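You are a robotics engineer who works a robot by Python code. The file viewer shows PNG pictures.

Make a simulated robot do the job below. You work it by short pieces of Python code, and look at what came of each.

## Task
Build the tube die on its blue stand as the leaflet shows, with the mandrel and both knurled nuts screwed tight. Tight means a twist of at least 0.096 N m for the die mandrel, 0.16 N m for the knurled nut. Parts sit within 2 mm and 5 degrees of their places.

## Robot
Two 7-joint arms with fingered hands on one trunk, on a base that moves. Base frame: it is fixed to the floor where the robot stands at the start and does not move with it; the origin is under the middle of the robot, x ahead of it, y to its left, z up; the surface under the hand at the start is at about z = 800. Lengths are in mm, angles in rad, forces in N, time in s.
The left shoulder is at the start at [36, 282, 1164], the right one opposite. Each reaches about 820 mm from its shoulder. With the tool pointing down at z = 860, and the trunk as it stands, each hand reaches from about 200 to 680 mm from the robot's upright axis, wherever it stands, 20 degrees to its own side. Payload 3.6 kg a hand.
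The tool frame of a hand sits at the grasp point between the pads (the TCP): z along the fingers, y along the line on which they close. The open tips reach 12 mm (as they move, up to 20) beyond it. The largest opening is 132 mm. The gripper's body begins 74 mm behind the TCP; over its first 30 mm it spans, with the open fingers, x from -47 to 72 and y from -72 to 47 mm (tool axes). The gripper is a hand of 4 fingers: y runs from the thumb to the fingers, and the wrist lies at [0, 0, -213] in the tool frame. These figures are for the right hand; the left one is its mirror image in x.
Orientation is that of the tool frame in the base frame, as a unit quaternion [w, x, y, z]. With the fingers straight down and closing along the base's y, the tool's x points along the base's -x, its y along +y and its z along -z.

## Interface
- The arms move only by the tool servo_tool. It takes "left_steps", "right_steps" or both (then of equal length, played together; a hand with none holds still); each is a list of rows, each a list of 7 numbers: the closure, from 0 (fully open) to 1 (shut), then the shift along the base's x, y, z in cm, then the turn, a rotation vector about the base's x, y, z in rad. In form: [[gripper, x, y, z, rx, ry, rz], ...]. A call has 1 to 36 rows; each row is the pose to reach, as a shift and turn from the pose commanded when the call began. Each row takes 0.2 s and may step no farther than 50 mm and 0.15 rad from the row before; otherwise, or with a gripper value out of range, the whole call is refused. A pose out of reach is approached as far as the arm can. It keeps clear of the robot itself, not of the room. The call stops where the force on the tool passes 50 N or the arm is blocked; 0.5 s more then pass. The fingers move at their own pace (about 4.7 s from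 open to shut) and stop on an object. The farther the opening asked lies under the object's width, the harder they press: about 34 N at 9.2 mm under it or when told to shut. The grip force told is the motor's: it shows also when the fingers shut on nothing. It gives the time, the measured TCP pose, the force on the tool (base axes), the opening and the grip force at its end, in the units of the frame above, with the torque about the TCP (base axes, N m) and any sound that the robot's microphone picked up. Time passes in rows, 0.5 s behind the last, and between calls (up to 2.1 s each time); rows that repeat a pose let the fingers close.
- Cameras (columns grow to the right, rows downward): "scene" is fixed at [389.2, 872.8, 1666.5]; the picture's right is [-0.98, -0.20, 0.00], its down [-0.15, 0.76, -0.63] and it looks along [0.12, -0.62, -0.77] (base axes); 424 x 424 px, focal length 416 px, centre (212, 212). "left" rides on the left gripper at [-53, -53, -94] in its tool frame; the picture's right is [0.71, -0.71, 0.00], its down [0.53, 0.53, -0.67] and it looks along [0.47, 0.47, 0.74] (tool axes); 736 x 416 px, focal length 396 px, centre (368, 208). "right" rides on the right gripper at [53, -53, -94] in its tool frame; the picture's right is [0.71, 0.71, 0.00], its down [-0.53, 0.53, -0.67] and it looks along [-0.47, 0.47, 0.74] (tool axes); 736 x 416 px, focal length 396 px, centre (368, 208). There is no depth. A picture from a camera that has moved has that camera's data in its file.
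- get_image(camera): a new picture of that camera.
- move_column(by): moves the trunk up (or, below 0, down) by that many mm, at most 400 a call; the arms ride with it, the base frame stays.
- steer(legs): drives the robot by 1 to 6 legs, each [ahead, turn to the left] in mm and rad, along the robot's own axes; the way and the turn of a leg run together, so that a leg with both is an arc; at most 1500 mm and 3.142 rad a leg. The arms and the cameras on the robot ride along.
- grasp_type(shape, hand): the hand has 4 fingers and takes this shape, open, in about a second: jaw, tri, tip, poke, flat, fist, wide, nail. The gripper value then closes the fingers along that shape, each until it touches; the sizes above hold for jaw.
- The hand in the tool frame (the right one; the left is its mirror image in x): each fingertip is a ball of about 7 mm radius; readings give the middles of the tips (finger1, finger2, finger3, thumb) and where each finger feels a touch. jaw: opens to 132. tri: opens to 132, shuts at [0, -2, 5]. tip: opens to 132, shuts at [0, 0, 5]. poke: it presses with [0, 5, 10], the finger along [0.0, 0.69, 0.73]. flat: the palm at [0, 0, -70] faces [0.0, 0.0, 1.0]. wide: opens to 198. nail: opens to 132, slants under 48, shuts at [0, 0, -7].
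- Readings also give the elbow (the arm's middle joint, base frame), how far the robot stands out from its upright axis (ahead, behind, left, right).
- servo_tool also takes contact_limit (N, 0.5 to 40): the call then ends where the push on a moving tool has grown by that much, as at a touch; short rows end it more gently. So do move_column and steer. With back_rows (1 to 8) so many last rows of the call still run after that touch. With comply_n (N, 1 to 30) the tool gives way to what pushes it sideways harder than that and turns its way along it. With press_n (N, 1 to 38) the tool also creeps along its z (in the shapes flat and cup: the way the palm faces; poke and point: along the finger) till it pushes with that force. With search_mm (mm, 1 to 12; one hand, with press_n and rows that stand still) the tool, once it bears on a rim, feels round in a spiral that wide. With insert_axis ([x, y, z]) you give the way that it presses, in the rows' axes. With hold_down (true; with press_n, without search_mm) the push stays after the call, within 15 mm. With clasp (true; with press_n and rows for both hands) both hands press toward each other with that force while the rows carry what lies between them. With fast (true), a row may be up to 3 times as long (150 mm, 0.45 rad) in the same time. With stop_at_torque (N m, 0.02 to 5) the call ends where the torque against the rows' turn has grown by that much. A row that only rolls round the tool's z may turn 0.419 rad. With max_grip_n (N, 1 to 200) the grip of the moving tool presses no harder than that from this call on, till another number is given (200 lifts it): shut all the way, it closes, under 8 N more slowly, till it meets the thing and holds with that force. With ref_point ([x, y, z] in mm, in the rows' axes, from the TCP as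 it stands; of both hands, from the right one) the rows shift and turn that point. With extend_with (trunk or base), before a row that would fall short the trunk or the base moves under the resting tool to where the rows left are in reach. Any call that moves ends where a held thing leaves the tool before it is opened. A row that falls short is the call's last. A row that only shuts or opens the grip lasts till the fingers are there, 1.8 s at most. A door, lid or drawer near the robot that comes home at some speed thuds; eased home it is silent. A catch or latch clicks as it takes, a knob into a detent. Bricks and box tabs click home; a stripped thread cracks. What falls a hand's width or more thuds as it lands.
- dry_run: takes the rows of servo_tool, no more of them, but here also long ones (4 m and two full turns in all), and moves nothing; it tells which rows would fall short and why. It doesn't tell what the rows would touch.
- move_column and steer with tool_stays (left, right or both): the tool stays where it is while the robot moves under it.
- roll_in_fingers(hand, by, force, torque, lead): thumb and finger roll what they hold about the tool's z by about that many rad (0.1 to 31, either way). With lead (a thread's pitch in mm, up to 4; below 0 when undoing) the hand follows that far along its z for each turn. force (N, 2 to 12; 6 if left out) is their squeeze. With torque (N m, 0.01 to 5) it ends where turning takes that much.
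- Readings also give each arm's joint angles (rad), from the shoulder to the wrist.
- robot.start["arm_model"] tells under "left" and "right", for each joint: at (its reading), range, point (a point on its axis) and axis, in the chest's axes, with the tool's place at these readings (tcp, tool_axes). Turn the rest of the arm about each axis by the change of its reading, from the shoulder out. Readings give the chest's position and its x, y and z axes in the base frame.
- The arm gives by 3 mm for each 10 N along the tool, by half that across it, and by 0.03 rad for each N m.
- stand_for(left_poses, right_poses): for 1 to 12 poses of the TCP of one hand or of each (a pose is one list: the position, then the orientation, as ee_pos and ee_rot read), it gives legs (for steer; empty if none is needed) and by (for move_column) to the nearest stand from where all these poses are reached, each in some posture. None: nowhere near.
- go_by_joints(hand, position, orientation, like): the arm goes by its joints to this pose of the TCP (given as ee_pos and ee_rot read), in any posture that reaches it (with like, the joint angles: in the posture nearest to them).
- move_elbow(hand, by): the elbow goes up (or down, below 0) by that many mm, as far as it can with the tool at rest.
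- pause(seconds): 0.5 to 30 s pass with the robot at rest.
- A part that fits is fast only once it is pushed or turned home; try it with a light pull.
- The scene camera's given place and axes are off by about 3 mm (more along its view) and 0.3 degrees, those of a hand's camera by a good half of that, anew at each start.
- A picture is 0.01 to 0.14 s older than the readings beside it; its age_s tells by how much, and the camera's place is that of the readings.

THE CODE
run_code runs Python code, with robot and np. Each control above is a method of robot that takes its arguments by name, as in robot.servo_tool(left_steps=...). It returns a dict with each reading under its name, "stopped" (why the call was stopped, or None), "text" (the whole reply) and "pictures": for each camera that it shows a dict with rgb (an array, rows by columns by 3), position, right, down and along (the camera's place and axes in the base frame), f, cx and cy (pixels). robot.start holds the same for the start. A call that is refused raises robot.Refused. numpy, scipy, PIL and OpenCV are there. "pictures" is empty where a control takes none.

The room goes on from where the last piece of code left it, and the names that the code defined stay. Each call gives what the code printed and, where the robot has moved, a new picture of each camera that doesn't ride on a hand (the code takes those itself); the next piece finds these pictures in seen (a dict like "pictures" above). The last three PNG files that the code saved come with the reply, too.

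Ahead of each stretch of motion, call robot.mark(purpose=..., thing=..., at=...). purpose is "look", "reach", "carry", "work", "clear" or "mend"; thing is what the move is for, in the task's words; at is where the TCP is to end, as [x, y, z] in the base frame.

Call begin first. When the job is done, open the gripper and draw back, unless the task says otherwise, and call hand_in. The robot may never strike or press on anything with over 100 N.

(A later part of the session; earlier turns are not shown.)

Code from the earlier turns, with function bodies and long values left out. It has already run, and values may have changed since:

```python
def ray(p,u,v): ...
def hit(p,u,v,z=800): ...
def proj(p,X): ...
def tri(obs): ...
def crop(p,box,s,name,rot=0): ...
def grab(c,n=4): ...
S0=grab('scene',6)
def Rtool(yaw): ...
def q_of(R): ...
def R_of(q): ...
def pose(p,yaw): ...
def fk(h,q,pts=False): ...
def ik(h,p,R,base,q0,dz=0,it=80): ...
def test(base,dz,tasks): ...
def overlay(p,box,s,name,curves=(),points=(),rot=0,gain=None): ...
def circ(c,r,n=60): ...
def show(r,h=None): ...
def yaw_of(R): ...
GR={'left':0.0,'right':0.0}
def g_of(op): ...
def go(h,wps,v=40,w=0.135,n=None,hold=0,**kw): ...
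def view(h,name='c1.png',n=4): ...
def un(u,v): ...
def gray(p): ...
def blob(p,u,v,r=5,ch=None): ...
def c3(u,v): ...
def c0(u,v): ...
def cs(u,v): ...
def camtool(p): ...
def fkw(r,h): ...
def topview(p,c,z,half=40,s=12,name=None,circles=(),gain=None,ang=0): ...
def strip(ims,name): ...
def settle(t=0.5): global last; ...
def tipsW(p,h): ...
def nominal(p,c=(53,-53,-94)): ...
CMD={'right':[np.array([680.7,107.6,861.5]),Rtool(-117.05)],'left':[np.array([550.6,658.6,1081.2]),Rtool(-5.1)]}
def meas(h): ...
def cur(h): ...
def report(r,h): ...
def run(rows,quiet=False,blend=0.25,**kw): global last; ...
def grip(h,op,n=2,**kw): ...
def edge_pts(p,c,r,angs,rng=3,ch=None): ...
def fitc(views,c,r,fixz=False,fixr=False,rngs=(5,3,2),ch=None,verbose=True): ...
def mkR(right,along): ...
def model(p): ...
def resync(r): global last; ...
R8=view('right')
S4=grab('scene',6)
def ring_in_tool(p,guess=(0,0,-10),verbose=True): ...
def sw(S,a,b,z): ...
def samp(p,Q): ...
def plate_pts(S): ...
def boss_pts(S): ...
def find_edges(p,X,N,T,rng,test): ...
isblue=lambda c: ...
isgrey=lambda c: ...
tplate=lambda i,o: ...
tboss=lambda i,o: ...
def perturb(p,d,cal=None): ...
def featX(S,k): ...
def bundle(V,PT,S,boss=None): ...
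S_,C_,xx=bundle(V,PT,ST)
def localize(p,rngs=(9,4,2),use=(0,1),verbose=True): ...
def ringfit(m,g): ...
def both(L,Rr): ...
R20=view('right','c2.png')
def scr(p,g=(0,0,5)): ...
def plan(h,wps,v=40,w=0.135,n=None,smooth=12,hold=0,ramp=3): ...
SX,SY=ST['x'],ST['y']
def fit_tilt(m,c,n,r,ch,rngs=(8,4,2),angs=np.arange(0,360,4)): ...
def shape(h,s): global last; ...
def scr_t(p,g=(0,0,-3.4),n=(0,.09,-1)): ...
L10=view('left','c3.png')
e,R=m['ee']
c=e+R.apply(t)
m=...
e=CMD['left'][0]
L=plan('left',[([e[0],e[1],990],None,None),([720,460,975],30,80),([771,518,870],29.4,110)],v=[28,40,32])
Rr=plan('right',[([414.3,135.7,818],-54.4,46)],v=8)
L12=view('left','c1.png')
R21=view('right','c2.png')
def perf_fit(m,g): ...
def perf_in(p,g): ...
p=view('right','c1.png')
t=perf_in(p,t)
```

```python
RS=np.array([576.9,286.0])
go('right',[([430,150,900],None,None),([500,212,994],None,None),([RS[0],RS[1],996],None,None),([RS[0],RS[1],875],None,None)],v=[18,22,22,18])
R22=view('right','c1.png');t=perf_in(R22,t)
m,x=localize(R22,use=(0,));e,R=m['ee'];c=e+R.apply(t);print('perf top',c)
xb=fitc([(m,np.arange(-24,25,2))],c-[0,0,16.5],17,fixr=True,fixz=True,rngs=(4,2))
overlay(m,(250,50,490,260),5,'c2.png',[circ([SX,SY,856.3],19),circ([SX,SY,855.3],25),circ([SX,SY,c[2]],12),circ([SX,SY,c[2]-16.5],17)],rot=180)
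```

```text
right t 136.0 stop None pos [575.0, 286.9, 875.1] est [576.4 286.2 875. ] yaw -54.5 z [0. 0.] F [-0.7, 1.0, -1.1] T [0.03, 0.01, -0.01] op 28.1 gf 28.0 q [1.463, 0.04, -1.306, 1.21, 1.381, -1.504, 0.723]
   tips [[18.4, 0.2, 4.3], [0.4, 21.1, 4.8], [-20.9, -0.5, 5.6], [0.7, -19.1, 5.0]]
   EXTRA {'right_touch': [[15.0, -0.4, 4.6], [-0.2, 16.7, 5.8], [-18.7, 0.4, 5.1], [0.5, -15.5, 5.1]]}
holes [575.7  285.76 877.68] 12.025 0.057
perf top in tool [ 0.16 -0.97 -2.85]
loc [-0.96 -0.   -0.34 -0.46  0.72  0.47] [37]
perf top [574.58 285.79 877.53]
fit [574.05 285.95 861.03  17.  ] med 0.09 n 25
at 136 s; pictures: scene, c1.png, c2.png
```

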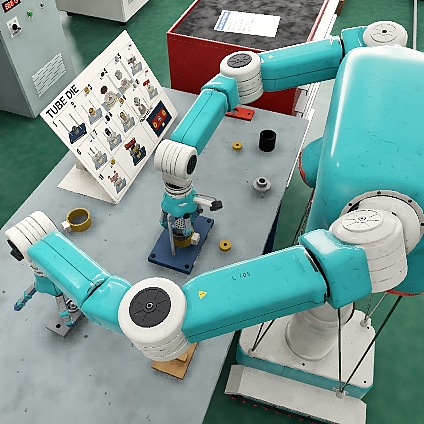

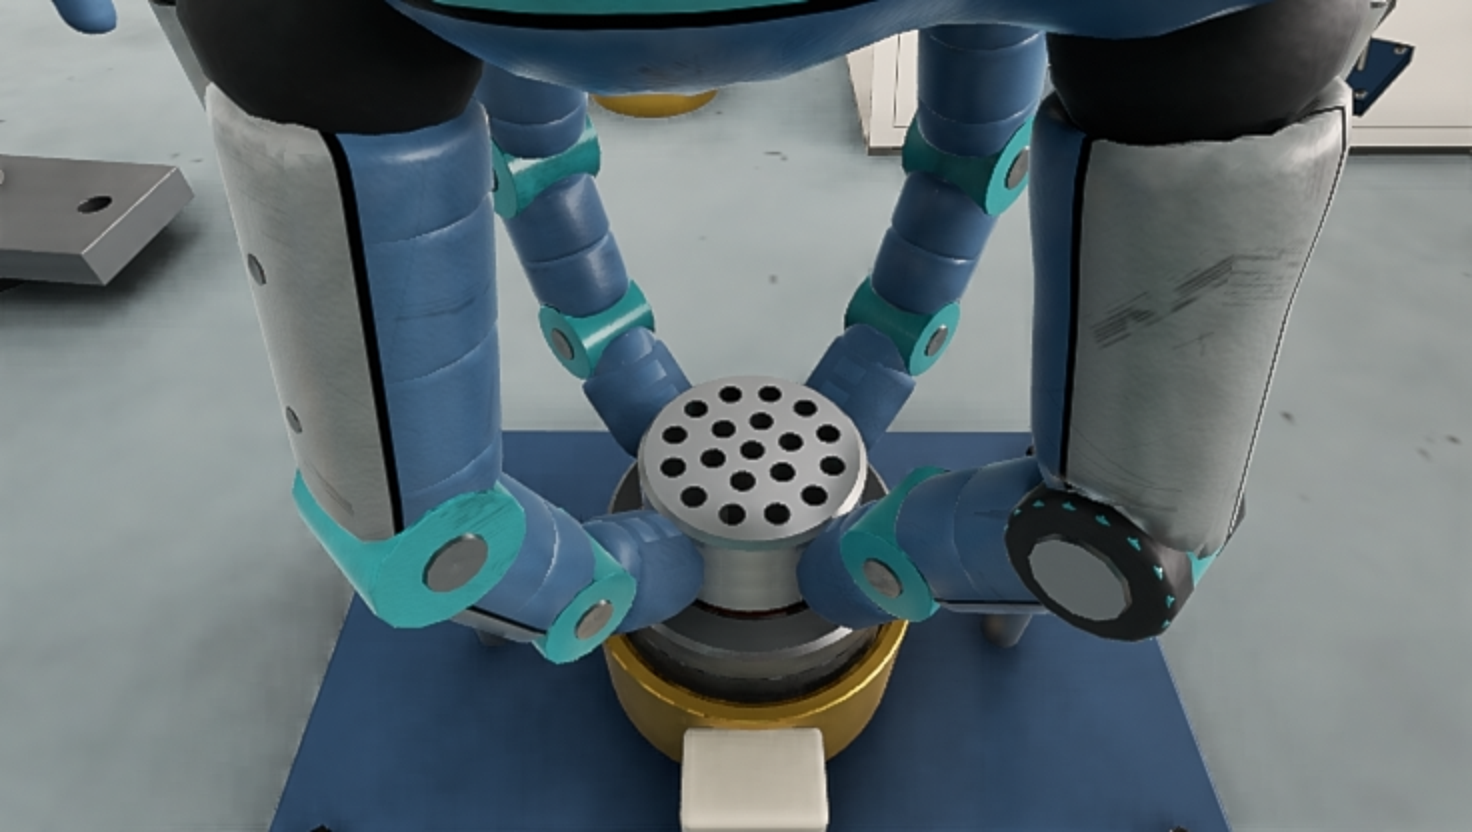

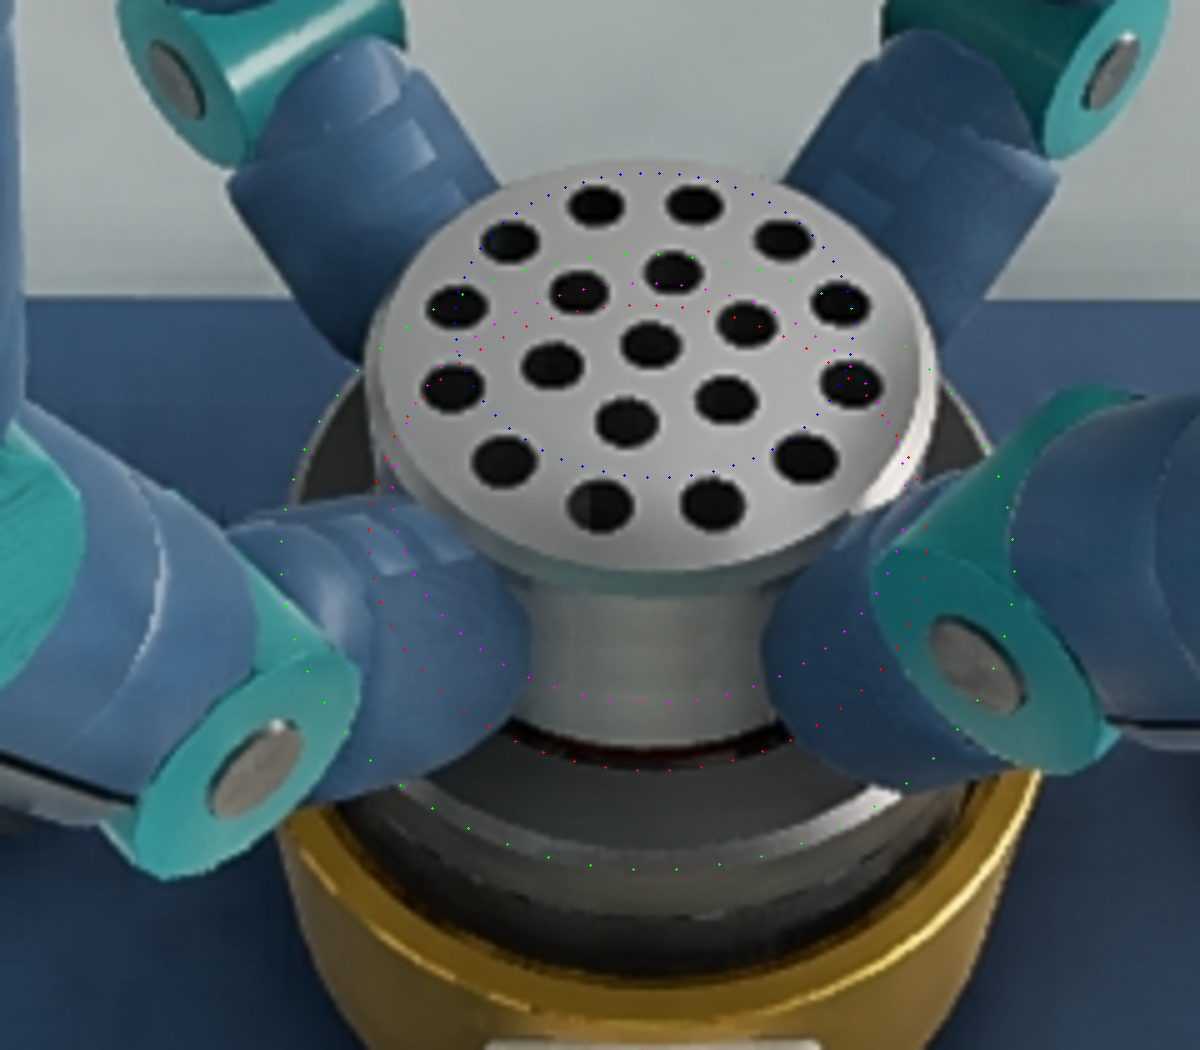

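```python
e=CMD['right'][0]+[2.5,-.65,0]
go('right',[([e[0],e[1],873.5],None,None),([e[0],e[1],866],None,None)],v=2,contact_limit=5)
R23=view('right','c1.png');t=perf_in(R23,t)
m,x=localize(R23,use=(0,));e,R=m['ee'];c=e+R.apply(t);print('perf top',c)
overlay(m,(250,50,490,260),5,'c2.png',[circ([SX,SY,856.3],19),circ([SX,SY,855.3],25),circ([SX,SY,c[2]],12)],rot=180)
```

```text
right t 138.2 stop stopped in row 8 (right hand): the force on the tool changed by as much as was asked; the commanded pose now lies on the row's line, as far along as the tool got pos [578.8, 286.4, 868.6] est [578.9 285.8 868.6] yaw -54.5 z [0. 0.] F [-2.9, -0.2, 1.4] T [0.01, 0.01, -0.02] op 28.1 gf 27.9 q [1.452, 0.035, -1.309, 1.187, 1.374, -1.494, 0.705]
   tips [[18.4, 0.2, 4.3], [0.4, 21.1, 4.8], [-20.9, -0.5, 5.6], [0.2, -20.1, 5.7]]
   EXTRA {'right_touch': [[14.9, -0.5, 3.9], [-0.1, 16.7, 6.0], [-18.3, 0.0, 5.3], [-0.6, -16.1, 4.4]], 'stopped in row 8 (right hand)': "the force on the tool changed by as much as was asked; the commanded pose now lies on the row's line, as far along as the tool got"}
holes [577.89 285.35 871.45] 12.008 0.053
perf top in tool [ 0.26 -1.1  -2.91]
loc [-0.66 -0.42  0.06  0.47  0.06  0.24] [35]
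perf top [577.18 284.93 871.57]
at 138 s; pictures: scene, c1.png, c2.png
```

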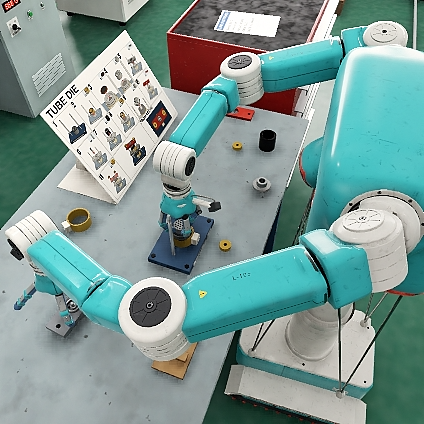

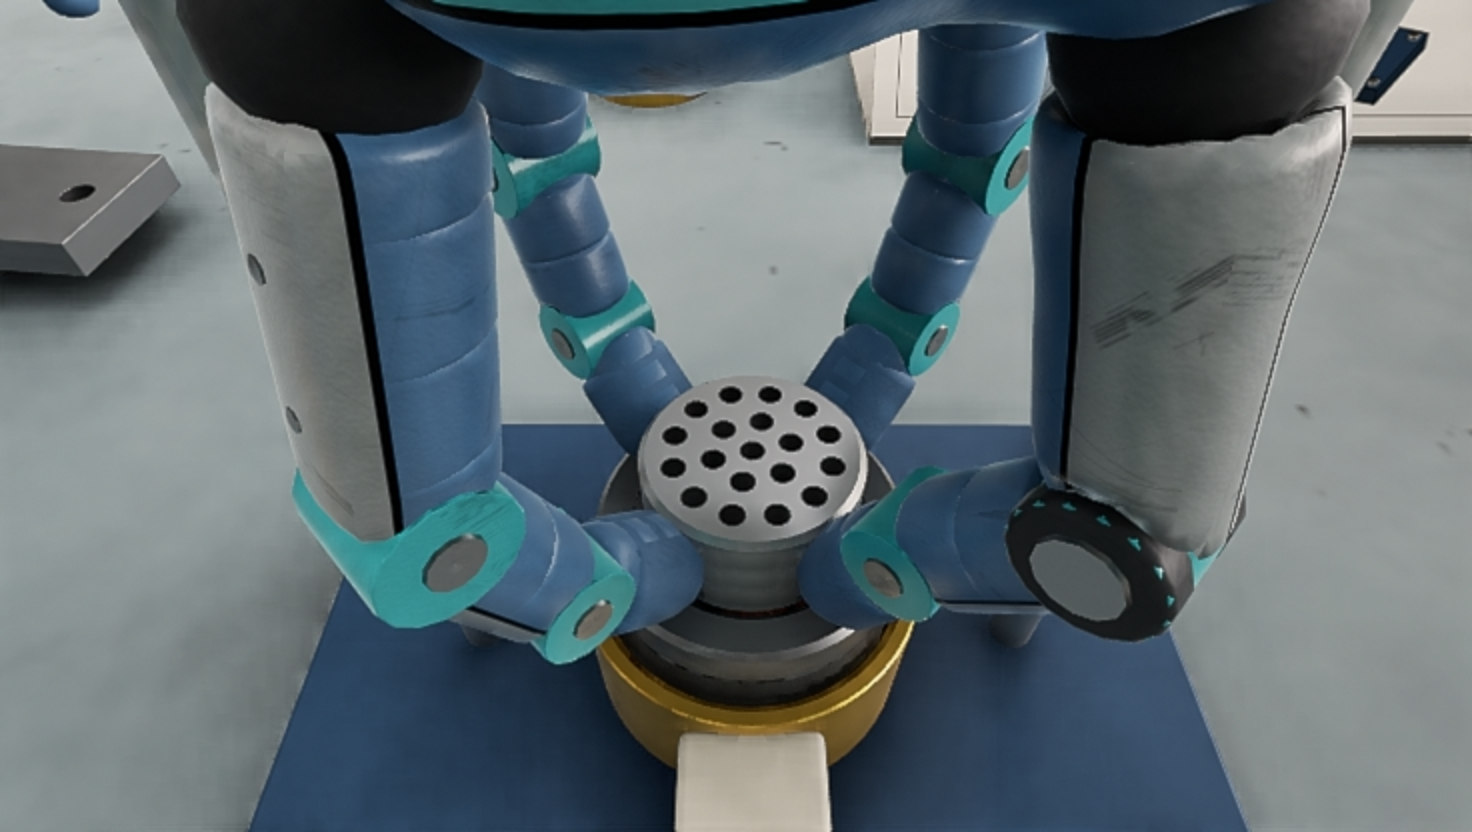

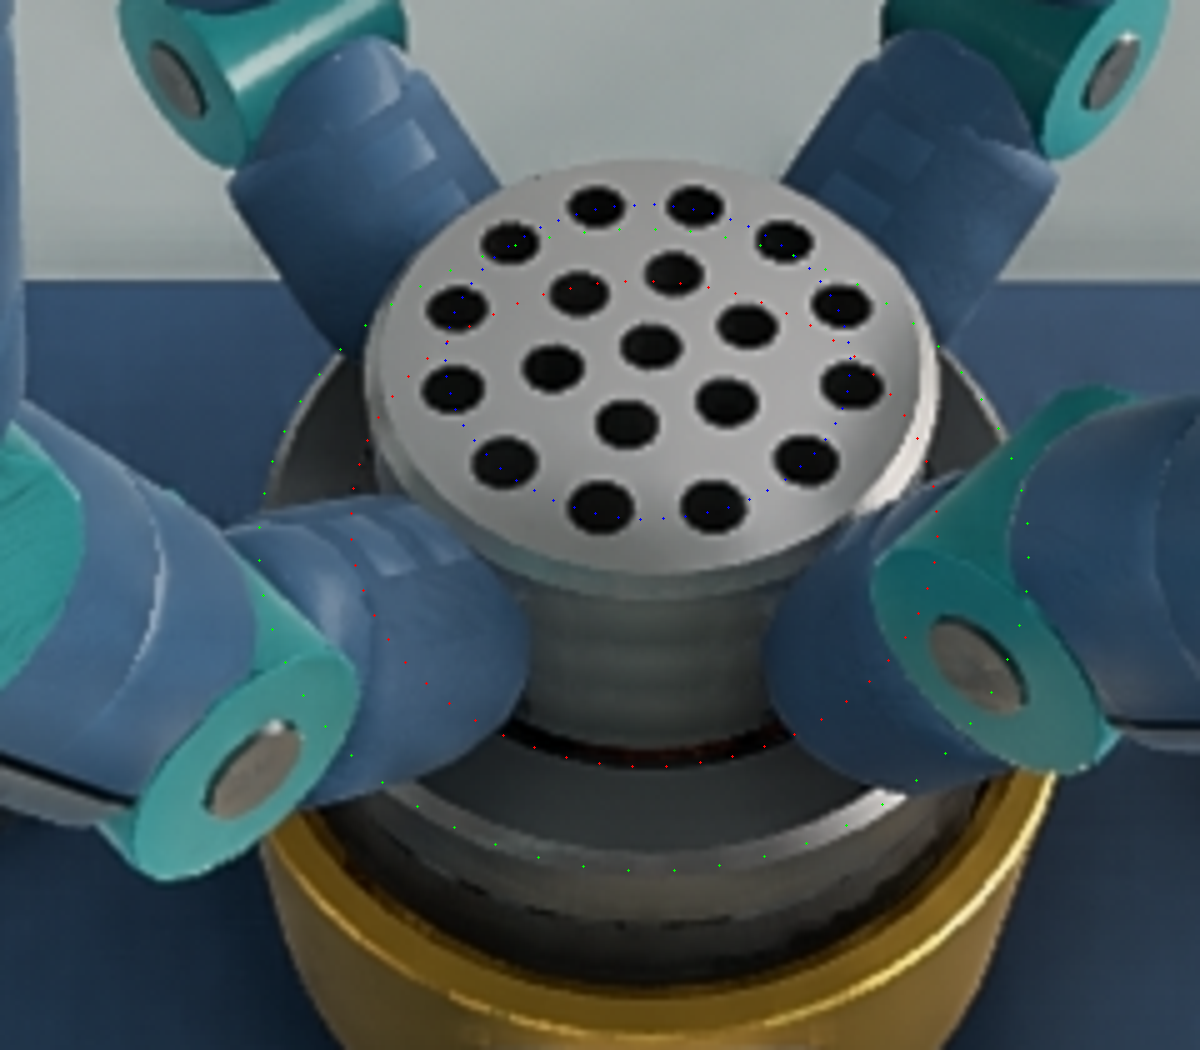

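```python
e=CMD['right'][0]
go('right',[(e+[-1,0,-.6],None,None),(e+[-1.2,0,-3],None,None)],v=1,contact_limit=6)
R23=view('right','c1.png');t=perf_in(R23,t)
m,x=localize(R23,use=(0,));e,R=m['ee'];c=e+R.apply(t);print('perf top',c)
overlay(m,(250,50,490,260),5,'c1.png',[circ([SX,SY,856.3],19),circ([SX,SY,855.3],25),circ([SX,SY,c[2]],12)],rot=180)
```

```text
right t 140.2 stop stopped in row 6 (right hand): the force on the tool changed by as much as was asked; the commanded pose now lies on the row's line, as far along as the tool got pos [578.6, 286.1, 868.6] est [577.9 285.9 868.6] yaw -54.5 z [5. 4.] F [-0.4, 0.7, -0.4] T [0.01, 0.0, -0.01] op 28.2 gf 28.3 q [1.45, 0.038, -1.309, 1.199, 1.367, -1.492, 0.714]
   tips [[18.4, 0.2, 4.3], [0.4, 21.1, 4.8], [-20.9, -0.5, 5.6], [0.2, -20.1, 5.7]]
   EXTRA {'right_touch': [[14.3, 0.4, 3.0], [0.3, 16.5, 4.9], [-18.3, -0.2, 5.3], [-0.5, -16.7, 5.0]], 'stopped in row 6 (right hand)': "the force on the tool changed by as much as was asked; the commanded pose now lies on the row's line, as far along as the tool got"}
holes [576.91 285.47 871.51] 12.02 0.041
perf top in tool [ 0.36 -1.13 -3.06]
loc [ 0.42 -0.82  0.03  1.65 -0.49 -1.99] [35]
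perf top [577.2  284.67 871.69]
at 140 s; pictures: scene, c1.png
```

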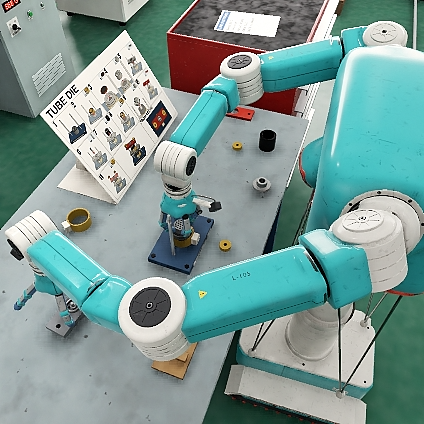

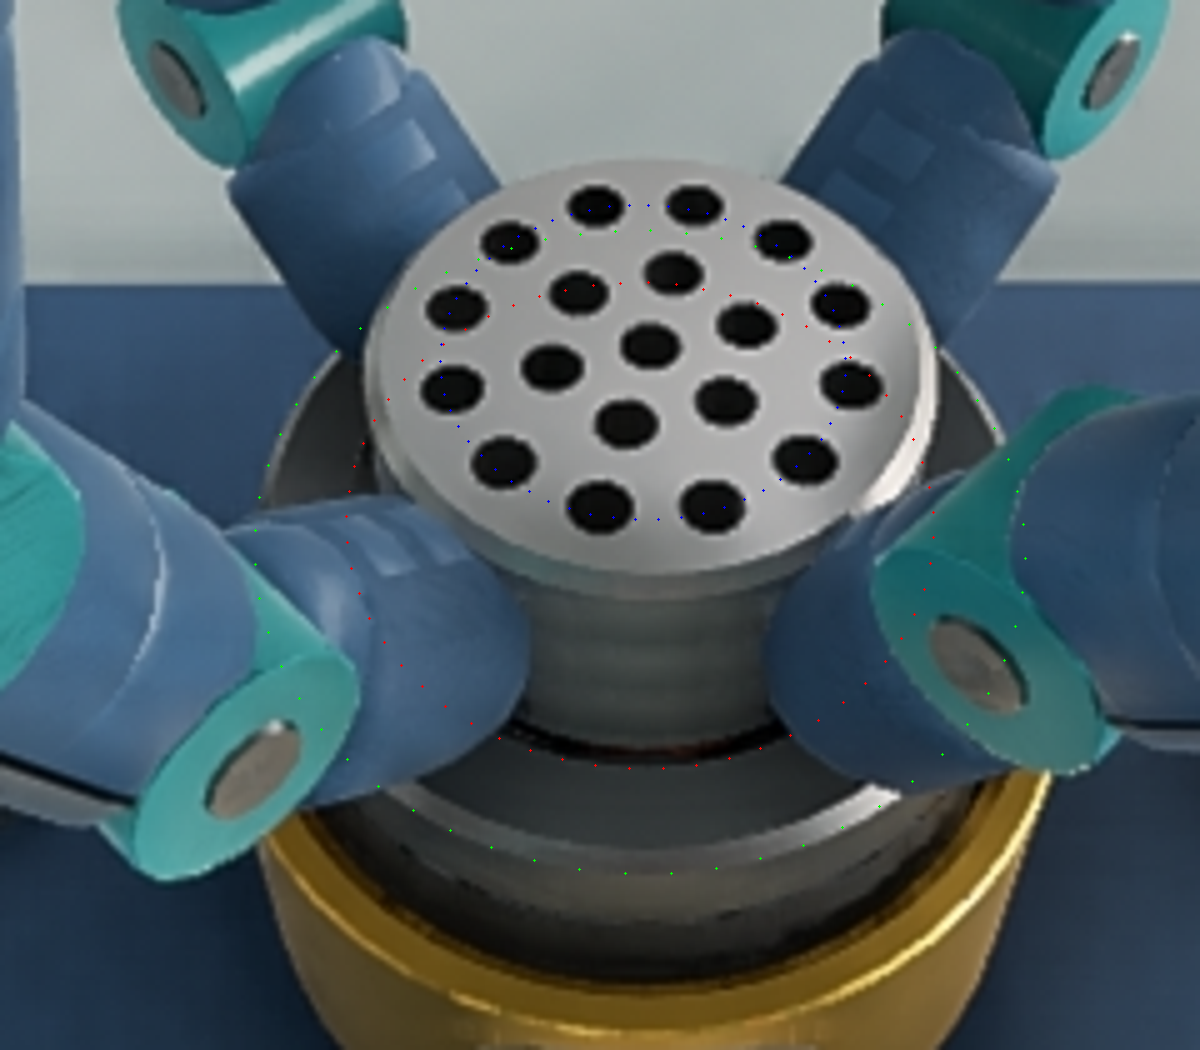

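```python
robot.mark(purpose='clear',thing='breaker plate',at=[578,286,869])
run({'right':[[g_of(46),0,0,.05,0,0,0]]*2},blend=0)
R24=view('right','c1.png');t=perf_in(R24,[0,-1,-1])
m,x=localize(R24,use=(0,));e,R=m['ee'];c=e+R.apply(t);print('perf top',c)
overlay(m,(250,50,490,260),5,'c1.png',[circ([SX,SY,856.3],19),circ([SX,SY,855.3],25),circ([SX,SY,c[2]],12)],rot=180)
# grey plate from the left camera
m=model(L12)
h1=hit(m,*blob(L12,*un(453,612),17),822);h2=hit(m,*blob(L12,*un(987,610),17),822);print(h1,h2,np.linalg.norm(h1-h2))
k=104.2/np.linalg.norm(h1-h2);zt=m['position'][2]+(822-m['position'][2])*k;print('top z',zt)
C=[hit(m,*un(*a),zt) for a in [(420,507),(1021,507),(1090,740),(453,612),(987,610)]];print(np.array(C),np.linalg.norm(C[0]-C[1]),np.linalg.norm(C[1]-C[2]))
for dz in (10,12,14): print(dz,hit(m,*un(1070,763),zt-dz))
gc=(C[3]+C[4])/2;print(gc,np.degrees(np.arctan2(*(C[4]-C[3])[1::-1])))
topview(m,gc[:2],zt,75,9,'c2.png',circles=[10,19,25],ang=164.4,gain=.7)
crop(L12,(310,10,440,170),8,'c3.png',180)
```

```text
right t 141.6 stop None pos [578.2, 285.6, 869.1] est [577.9 285.9 869.1] yaw -54.5 z [2. 4.] F [0.6, 0.1, 0.2] T [0.01, -0.01, -0.01] op 45.7 gf 0.2 q [1.45, 0.04, -1.309, 1.201, 1.368, -1.494, 0.714]
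   tips [[29.7, -0.2, 5.1], [-0.3, 29.1, 6.0], [-30.4, -1.0, 5.5], [0.0, -29.8, 5.0]]
holes [576.83 285.63 870.1 ] 12.106 0.019
perf top in tool [ 0.92 -1.47 -1.82]
loc [ 0.29 -0.95  0.07  0.48 -0.21 -0.97] [30]
perf top [576.47 284.81 870.98]
[755.08 465.5  822.  ] [783.58 567.77 822.  ] 106.17083661018205
top z 824.6550332785432
[[729.04 460.49 824.66]
 [764.05 585.54 824.66]
 [811.78 572.25 824.66]
 [756.62 466.35 824.66]
 [784.31 566.81 824.66]] 129.85732772703565 49.55412122004919
10 [812.17 571.62 814.66]
12 [811.75 572.58 812.66]
14 [811.33 573.55 810.66]
[770.46 516.58 824.66] 74.5903466819
at 142 s; pictures: scene, c1.png, c2.png, c3.png
```

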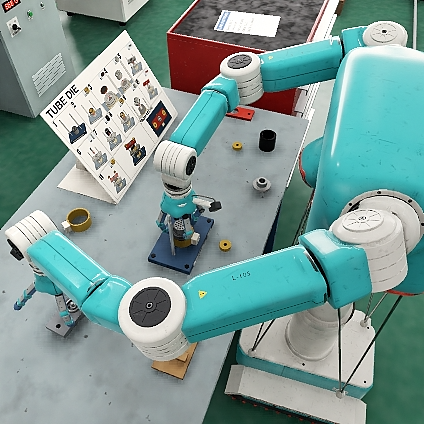

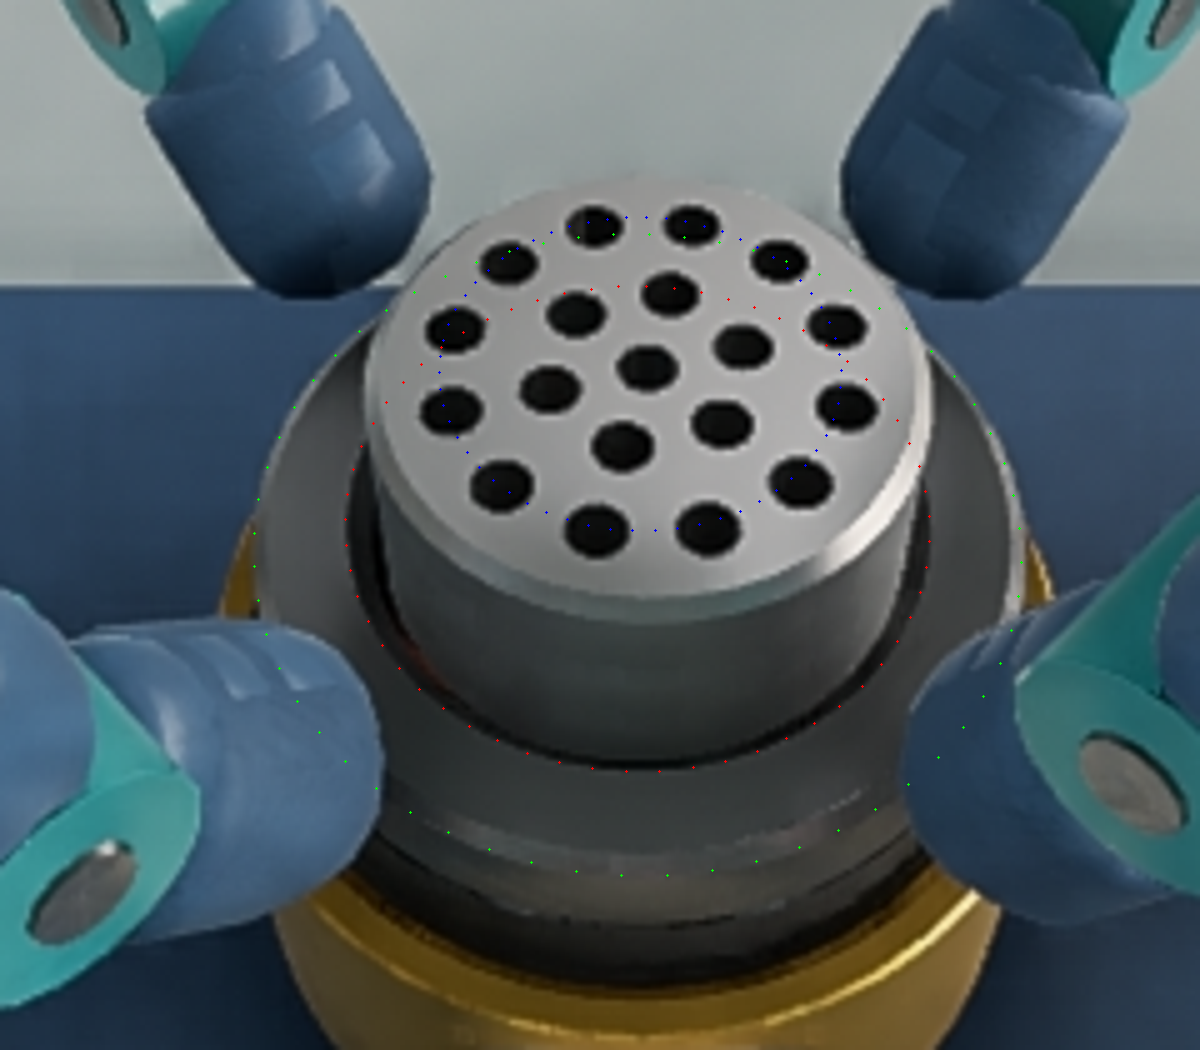

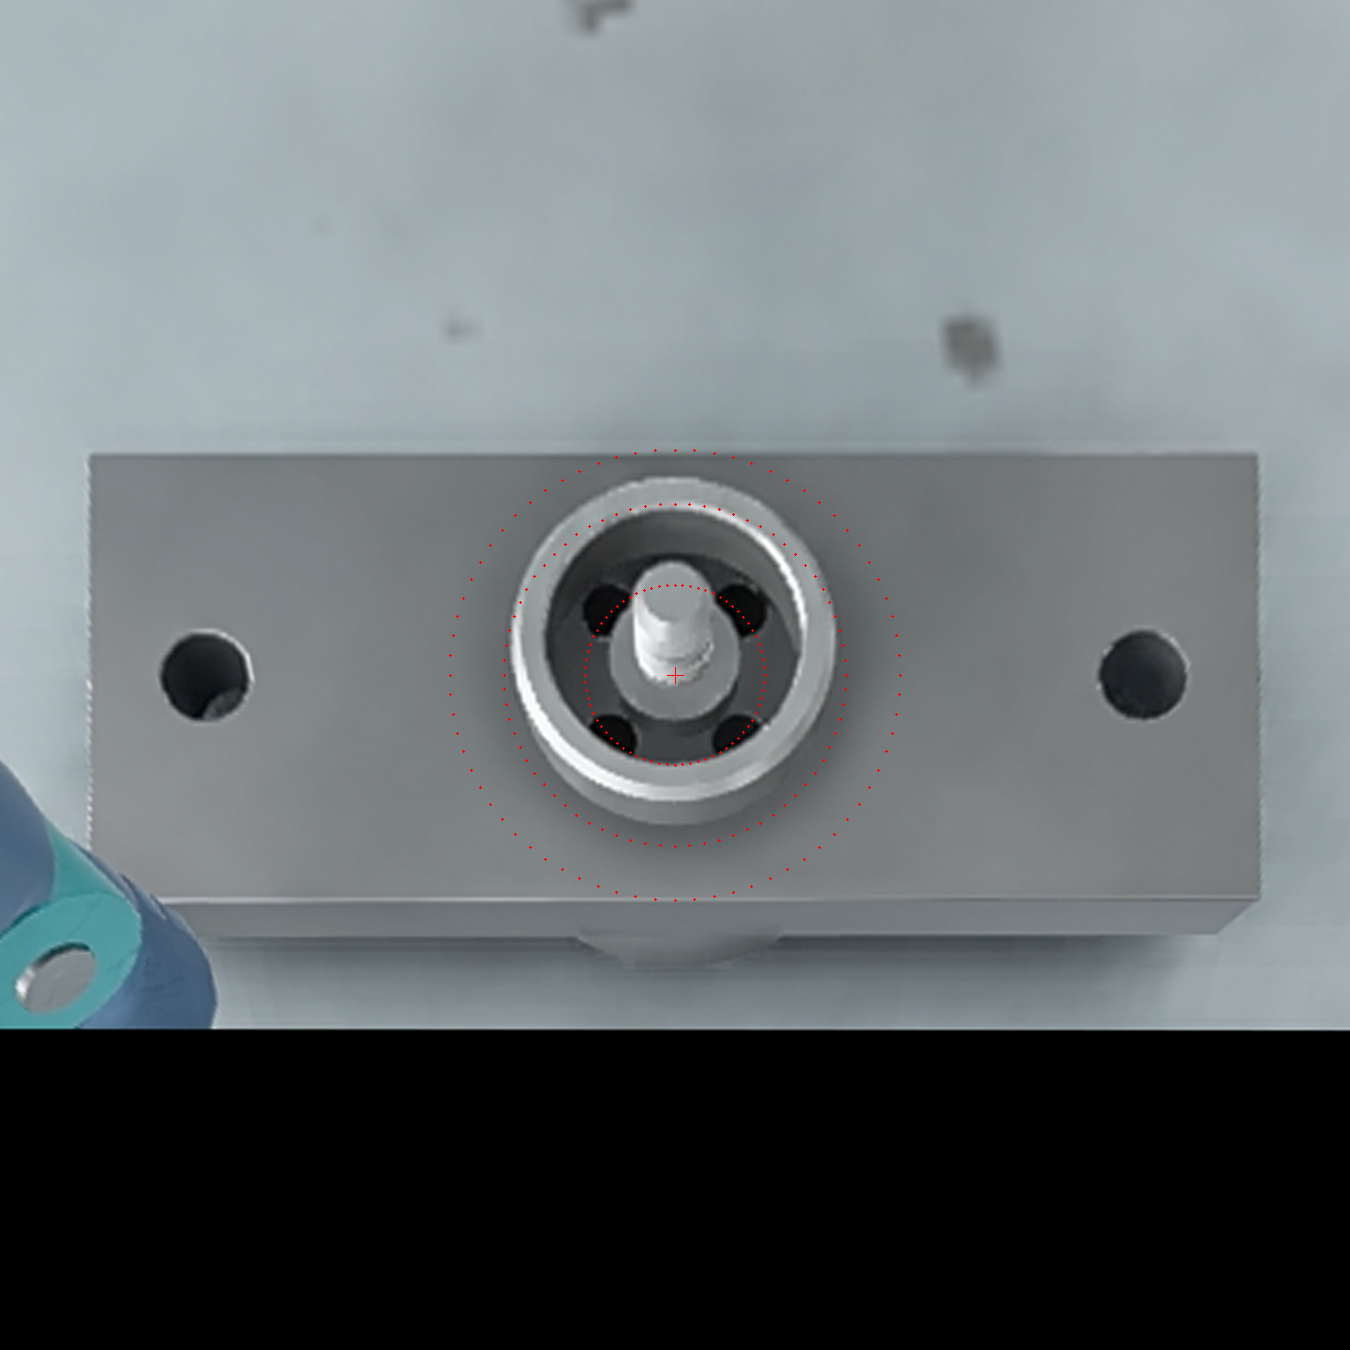

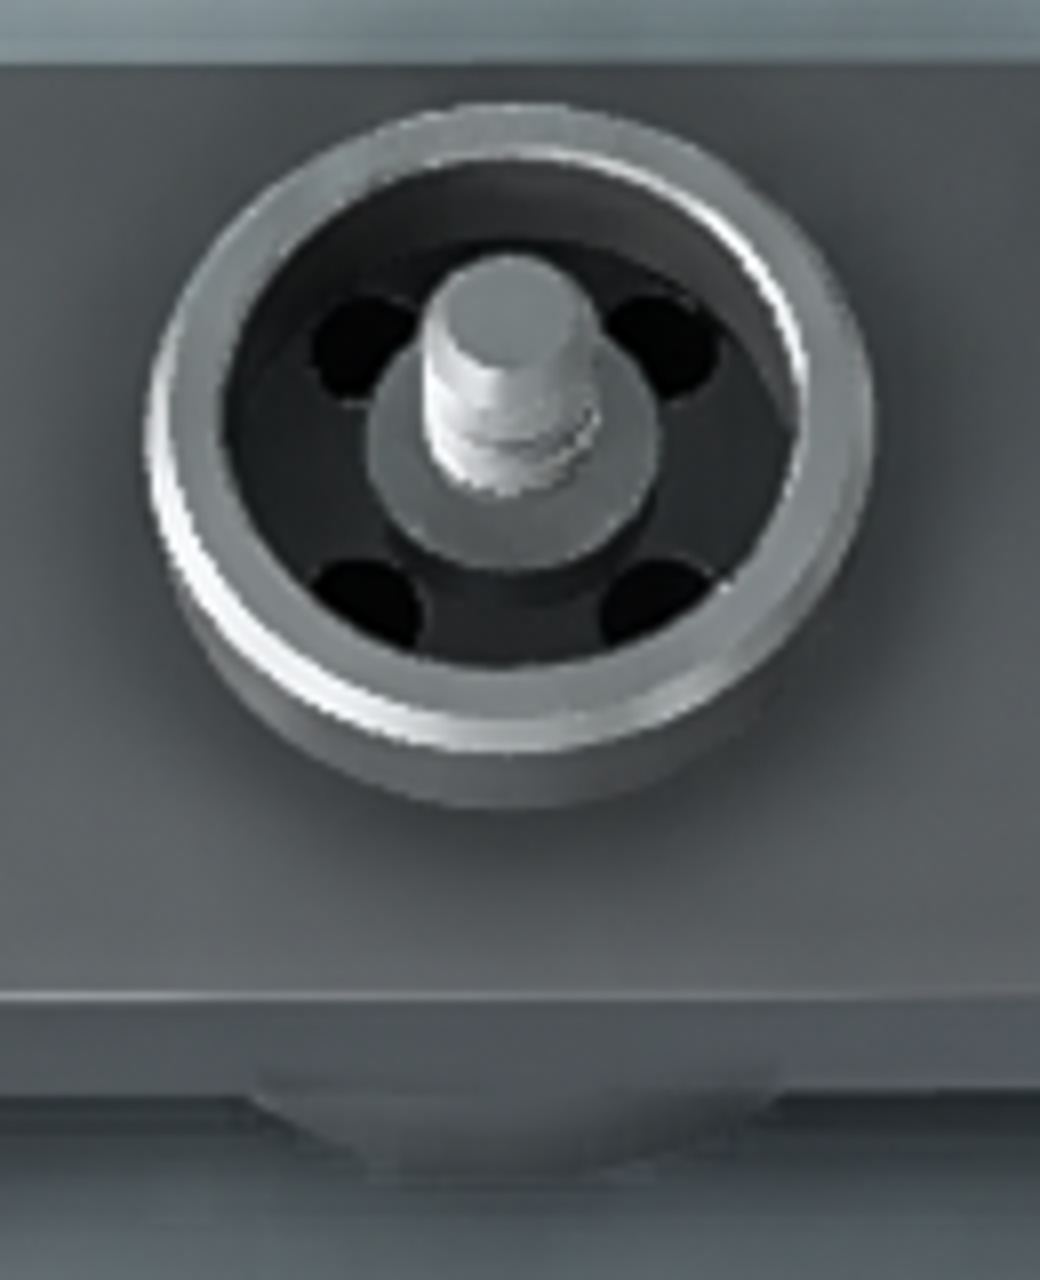

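```python
m8=model(R8)
xb=fitc([(m8,np.arange(-50,51,3))],hit(m8,*un(1036,362),801),25,fixz=True,ch=(-1,-1,-1),rngs=(10,4,2))
print('scene black base',hit(S4,200+805/12,90+665/12,801)-[5.7,3.9,0],'top',tri([(m8,*un(1058,304)),(S0,200+818/12,90+545/12)]))
print('die',tri([(C_[0],644/2,182/2),(model(R21),*un(1285,408))]),hit(C_[0],644/2,182/2,833),hit(S4,786/3,543/3,833)-[5.7,3.9,0])
crop(R8,(160,190,280,300),8,'c1.png',180)
e=CMD['right'][0]
Rr=plan('right',[([e[0],e[1],996],None,None),([450,0,975],None,70),([406,-113,885],-54.4,72)],v=[28,40,30])
print(robot.dry_run(right_steps=Rr)['text'])
print(robot.dry_run(right_steps=plan('right',[([e[0],e[1],996],None,None),([450,0,975],None,70),([406,-113,885],-54.4,72),([406,-113,835],-54.4,72)],v=40))['text'])
```

```text
fit [ 406.79 -116.12  801.     24.97] med 0.1 n 34
scene black base [ 406.58 -118.62  801.  ] top (array([ 411.72, -111.63,  842.78]), [array([-1.6,  0. ]), array([0.4, 0.2])])
die (array([400.88,  62.31, 831.05]), [array([ 0.1, -0.2]), array([0.4, 0.6])]) [400.26  61.88 833.  ] [402.96  66.01 833.  ]
every row is in reach
right fingertips at the last pose, as now bent (base frame): [[388.0, -89.0, 880.0], [430.0, -96.0, 879.0], [423.0, -138.0, 880.0], [381.0, -131.0, 880.0]]
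every row is in reach
right fingertips at the last pose, as now bent (base frame): [[388.0, -89.0, 830.0], [430.0, -96.0, 829.0], [423.0, -138.0, 830.0], [381.0, -131.0, 830.0]]
at 142 s; pictures: scene, c1.png
```

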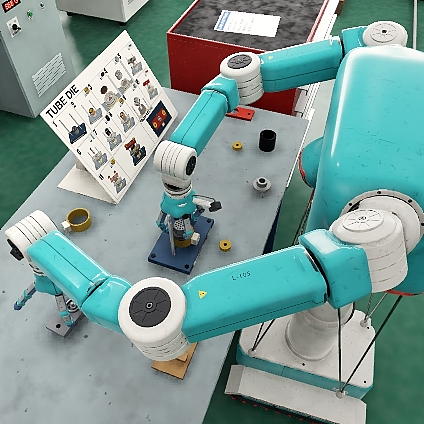

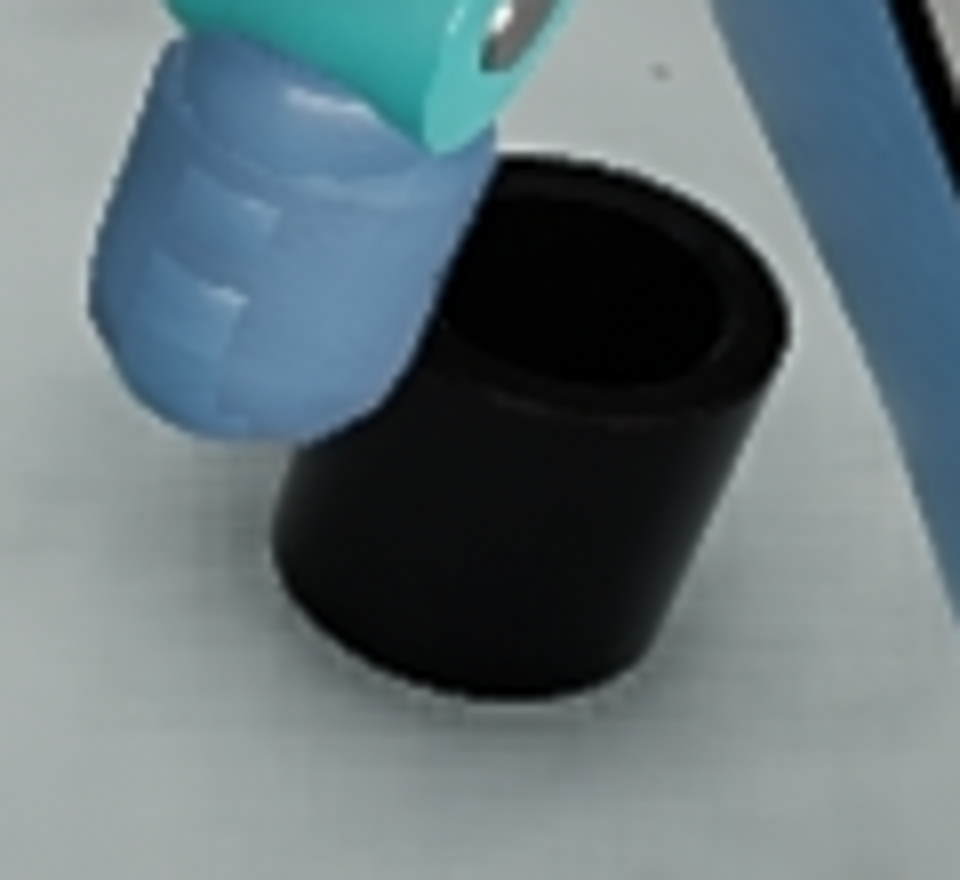

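```python
robot.mark(purpose='reach',thing='grey spider plate (left hand), black die body (right hand)',at=[770.5,516.6,815.5])
shape('left','jaw')
e=CMD['right'][0]
Rr=plan('right',[([e[0],e[1],996],None,None),([450,0,975],None,70),([407,-116,885],-54.4,72)],v=[28,40,30])
L=plan('left',[([770.5,516.6,840],None,108),([770.5,516.6,815.5],29.6,96)],v=[8,6])
run(both(L,Rr))
L13=view('left','c1.png');R25=view('right','c2.png')
def rect_edges(m,c,ang,zt,ha=24.8,hb=65,rng=5):
    pass
```

```text
left t 142.4 stop None pos [770.0, 516.7, 871.6] est [770.7 517.8 870. ] yaw 29.1 z [-5.  5.] F [0.1, -0.4, 0.5] T [0.03, -0.03, -0.01] op 132.0 gf 0.0 q [1.187, 0.85, -1.115, 1.079, -1.716, 1.478, -0.529]
   tips [[-72.1, -0.2, 5.3], [-0.2, 72.8, 5.3], [74.1, -0.6, 5.4], [0.3, -71.9, 6.1]]
left t 147.0 stop None pos [769.7, 515.8, 816.2] est [770.3 516.4 815.7] yaw 29.1 z [-5.  5.] F [-0.1, 0.9, 0.1] T [0.02, 0.02, 0.02] op 95.8 gf 0.1 q [1.129, 0.778, -1.141, 0.983, -1.747, 1.384, -0.569]
   tips [[-54.9, -0.1, 6.0], [-0.3, 54.9, 5.7], [54.5, -0.2, 4.7], [0.1, -55.0, 5.6]]
right t 147.0 stop None pos [406.6, -118.4, 886.5] est [ 406.9 -116.6  885.4] yaw -54.4 z [5. 4.] F [-0.7, -0.6, -0.2] T [0.01, -0.01, -0.01] op 70.5 gf 0.0 q [0.799, 1.496, -1.03, 2.503, 1.34, -1.37, 0.506]
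   tips [[42.5, 0.1, 4.5], [-0.1, 41.9, 5.5], [-42.8, 0.1, 5.2], [0.0, -41.8, 4.8]]
at 147 s; pictures: scene, c1.png, c2.png
```

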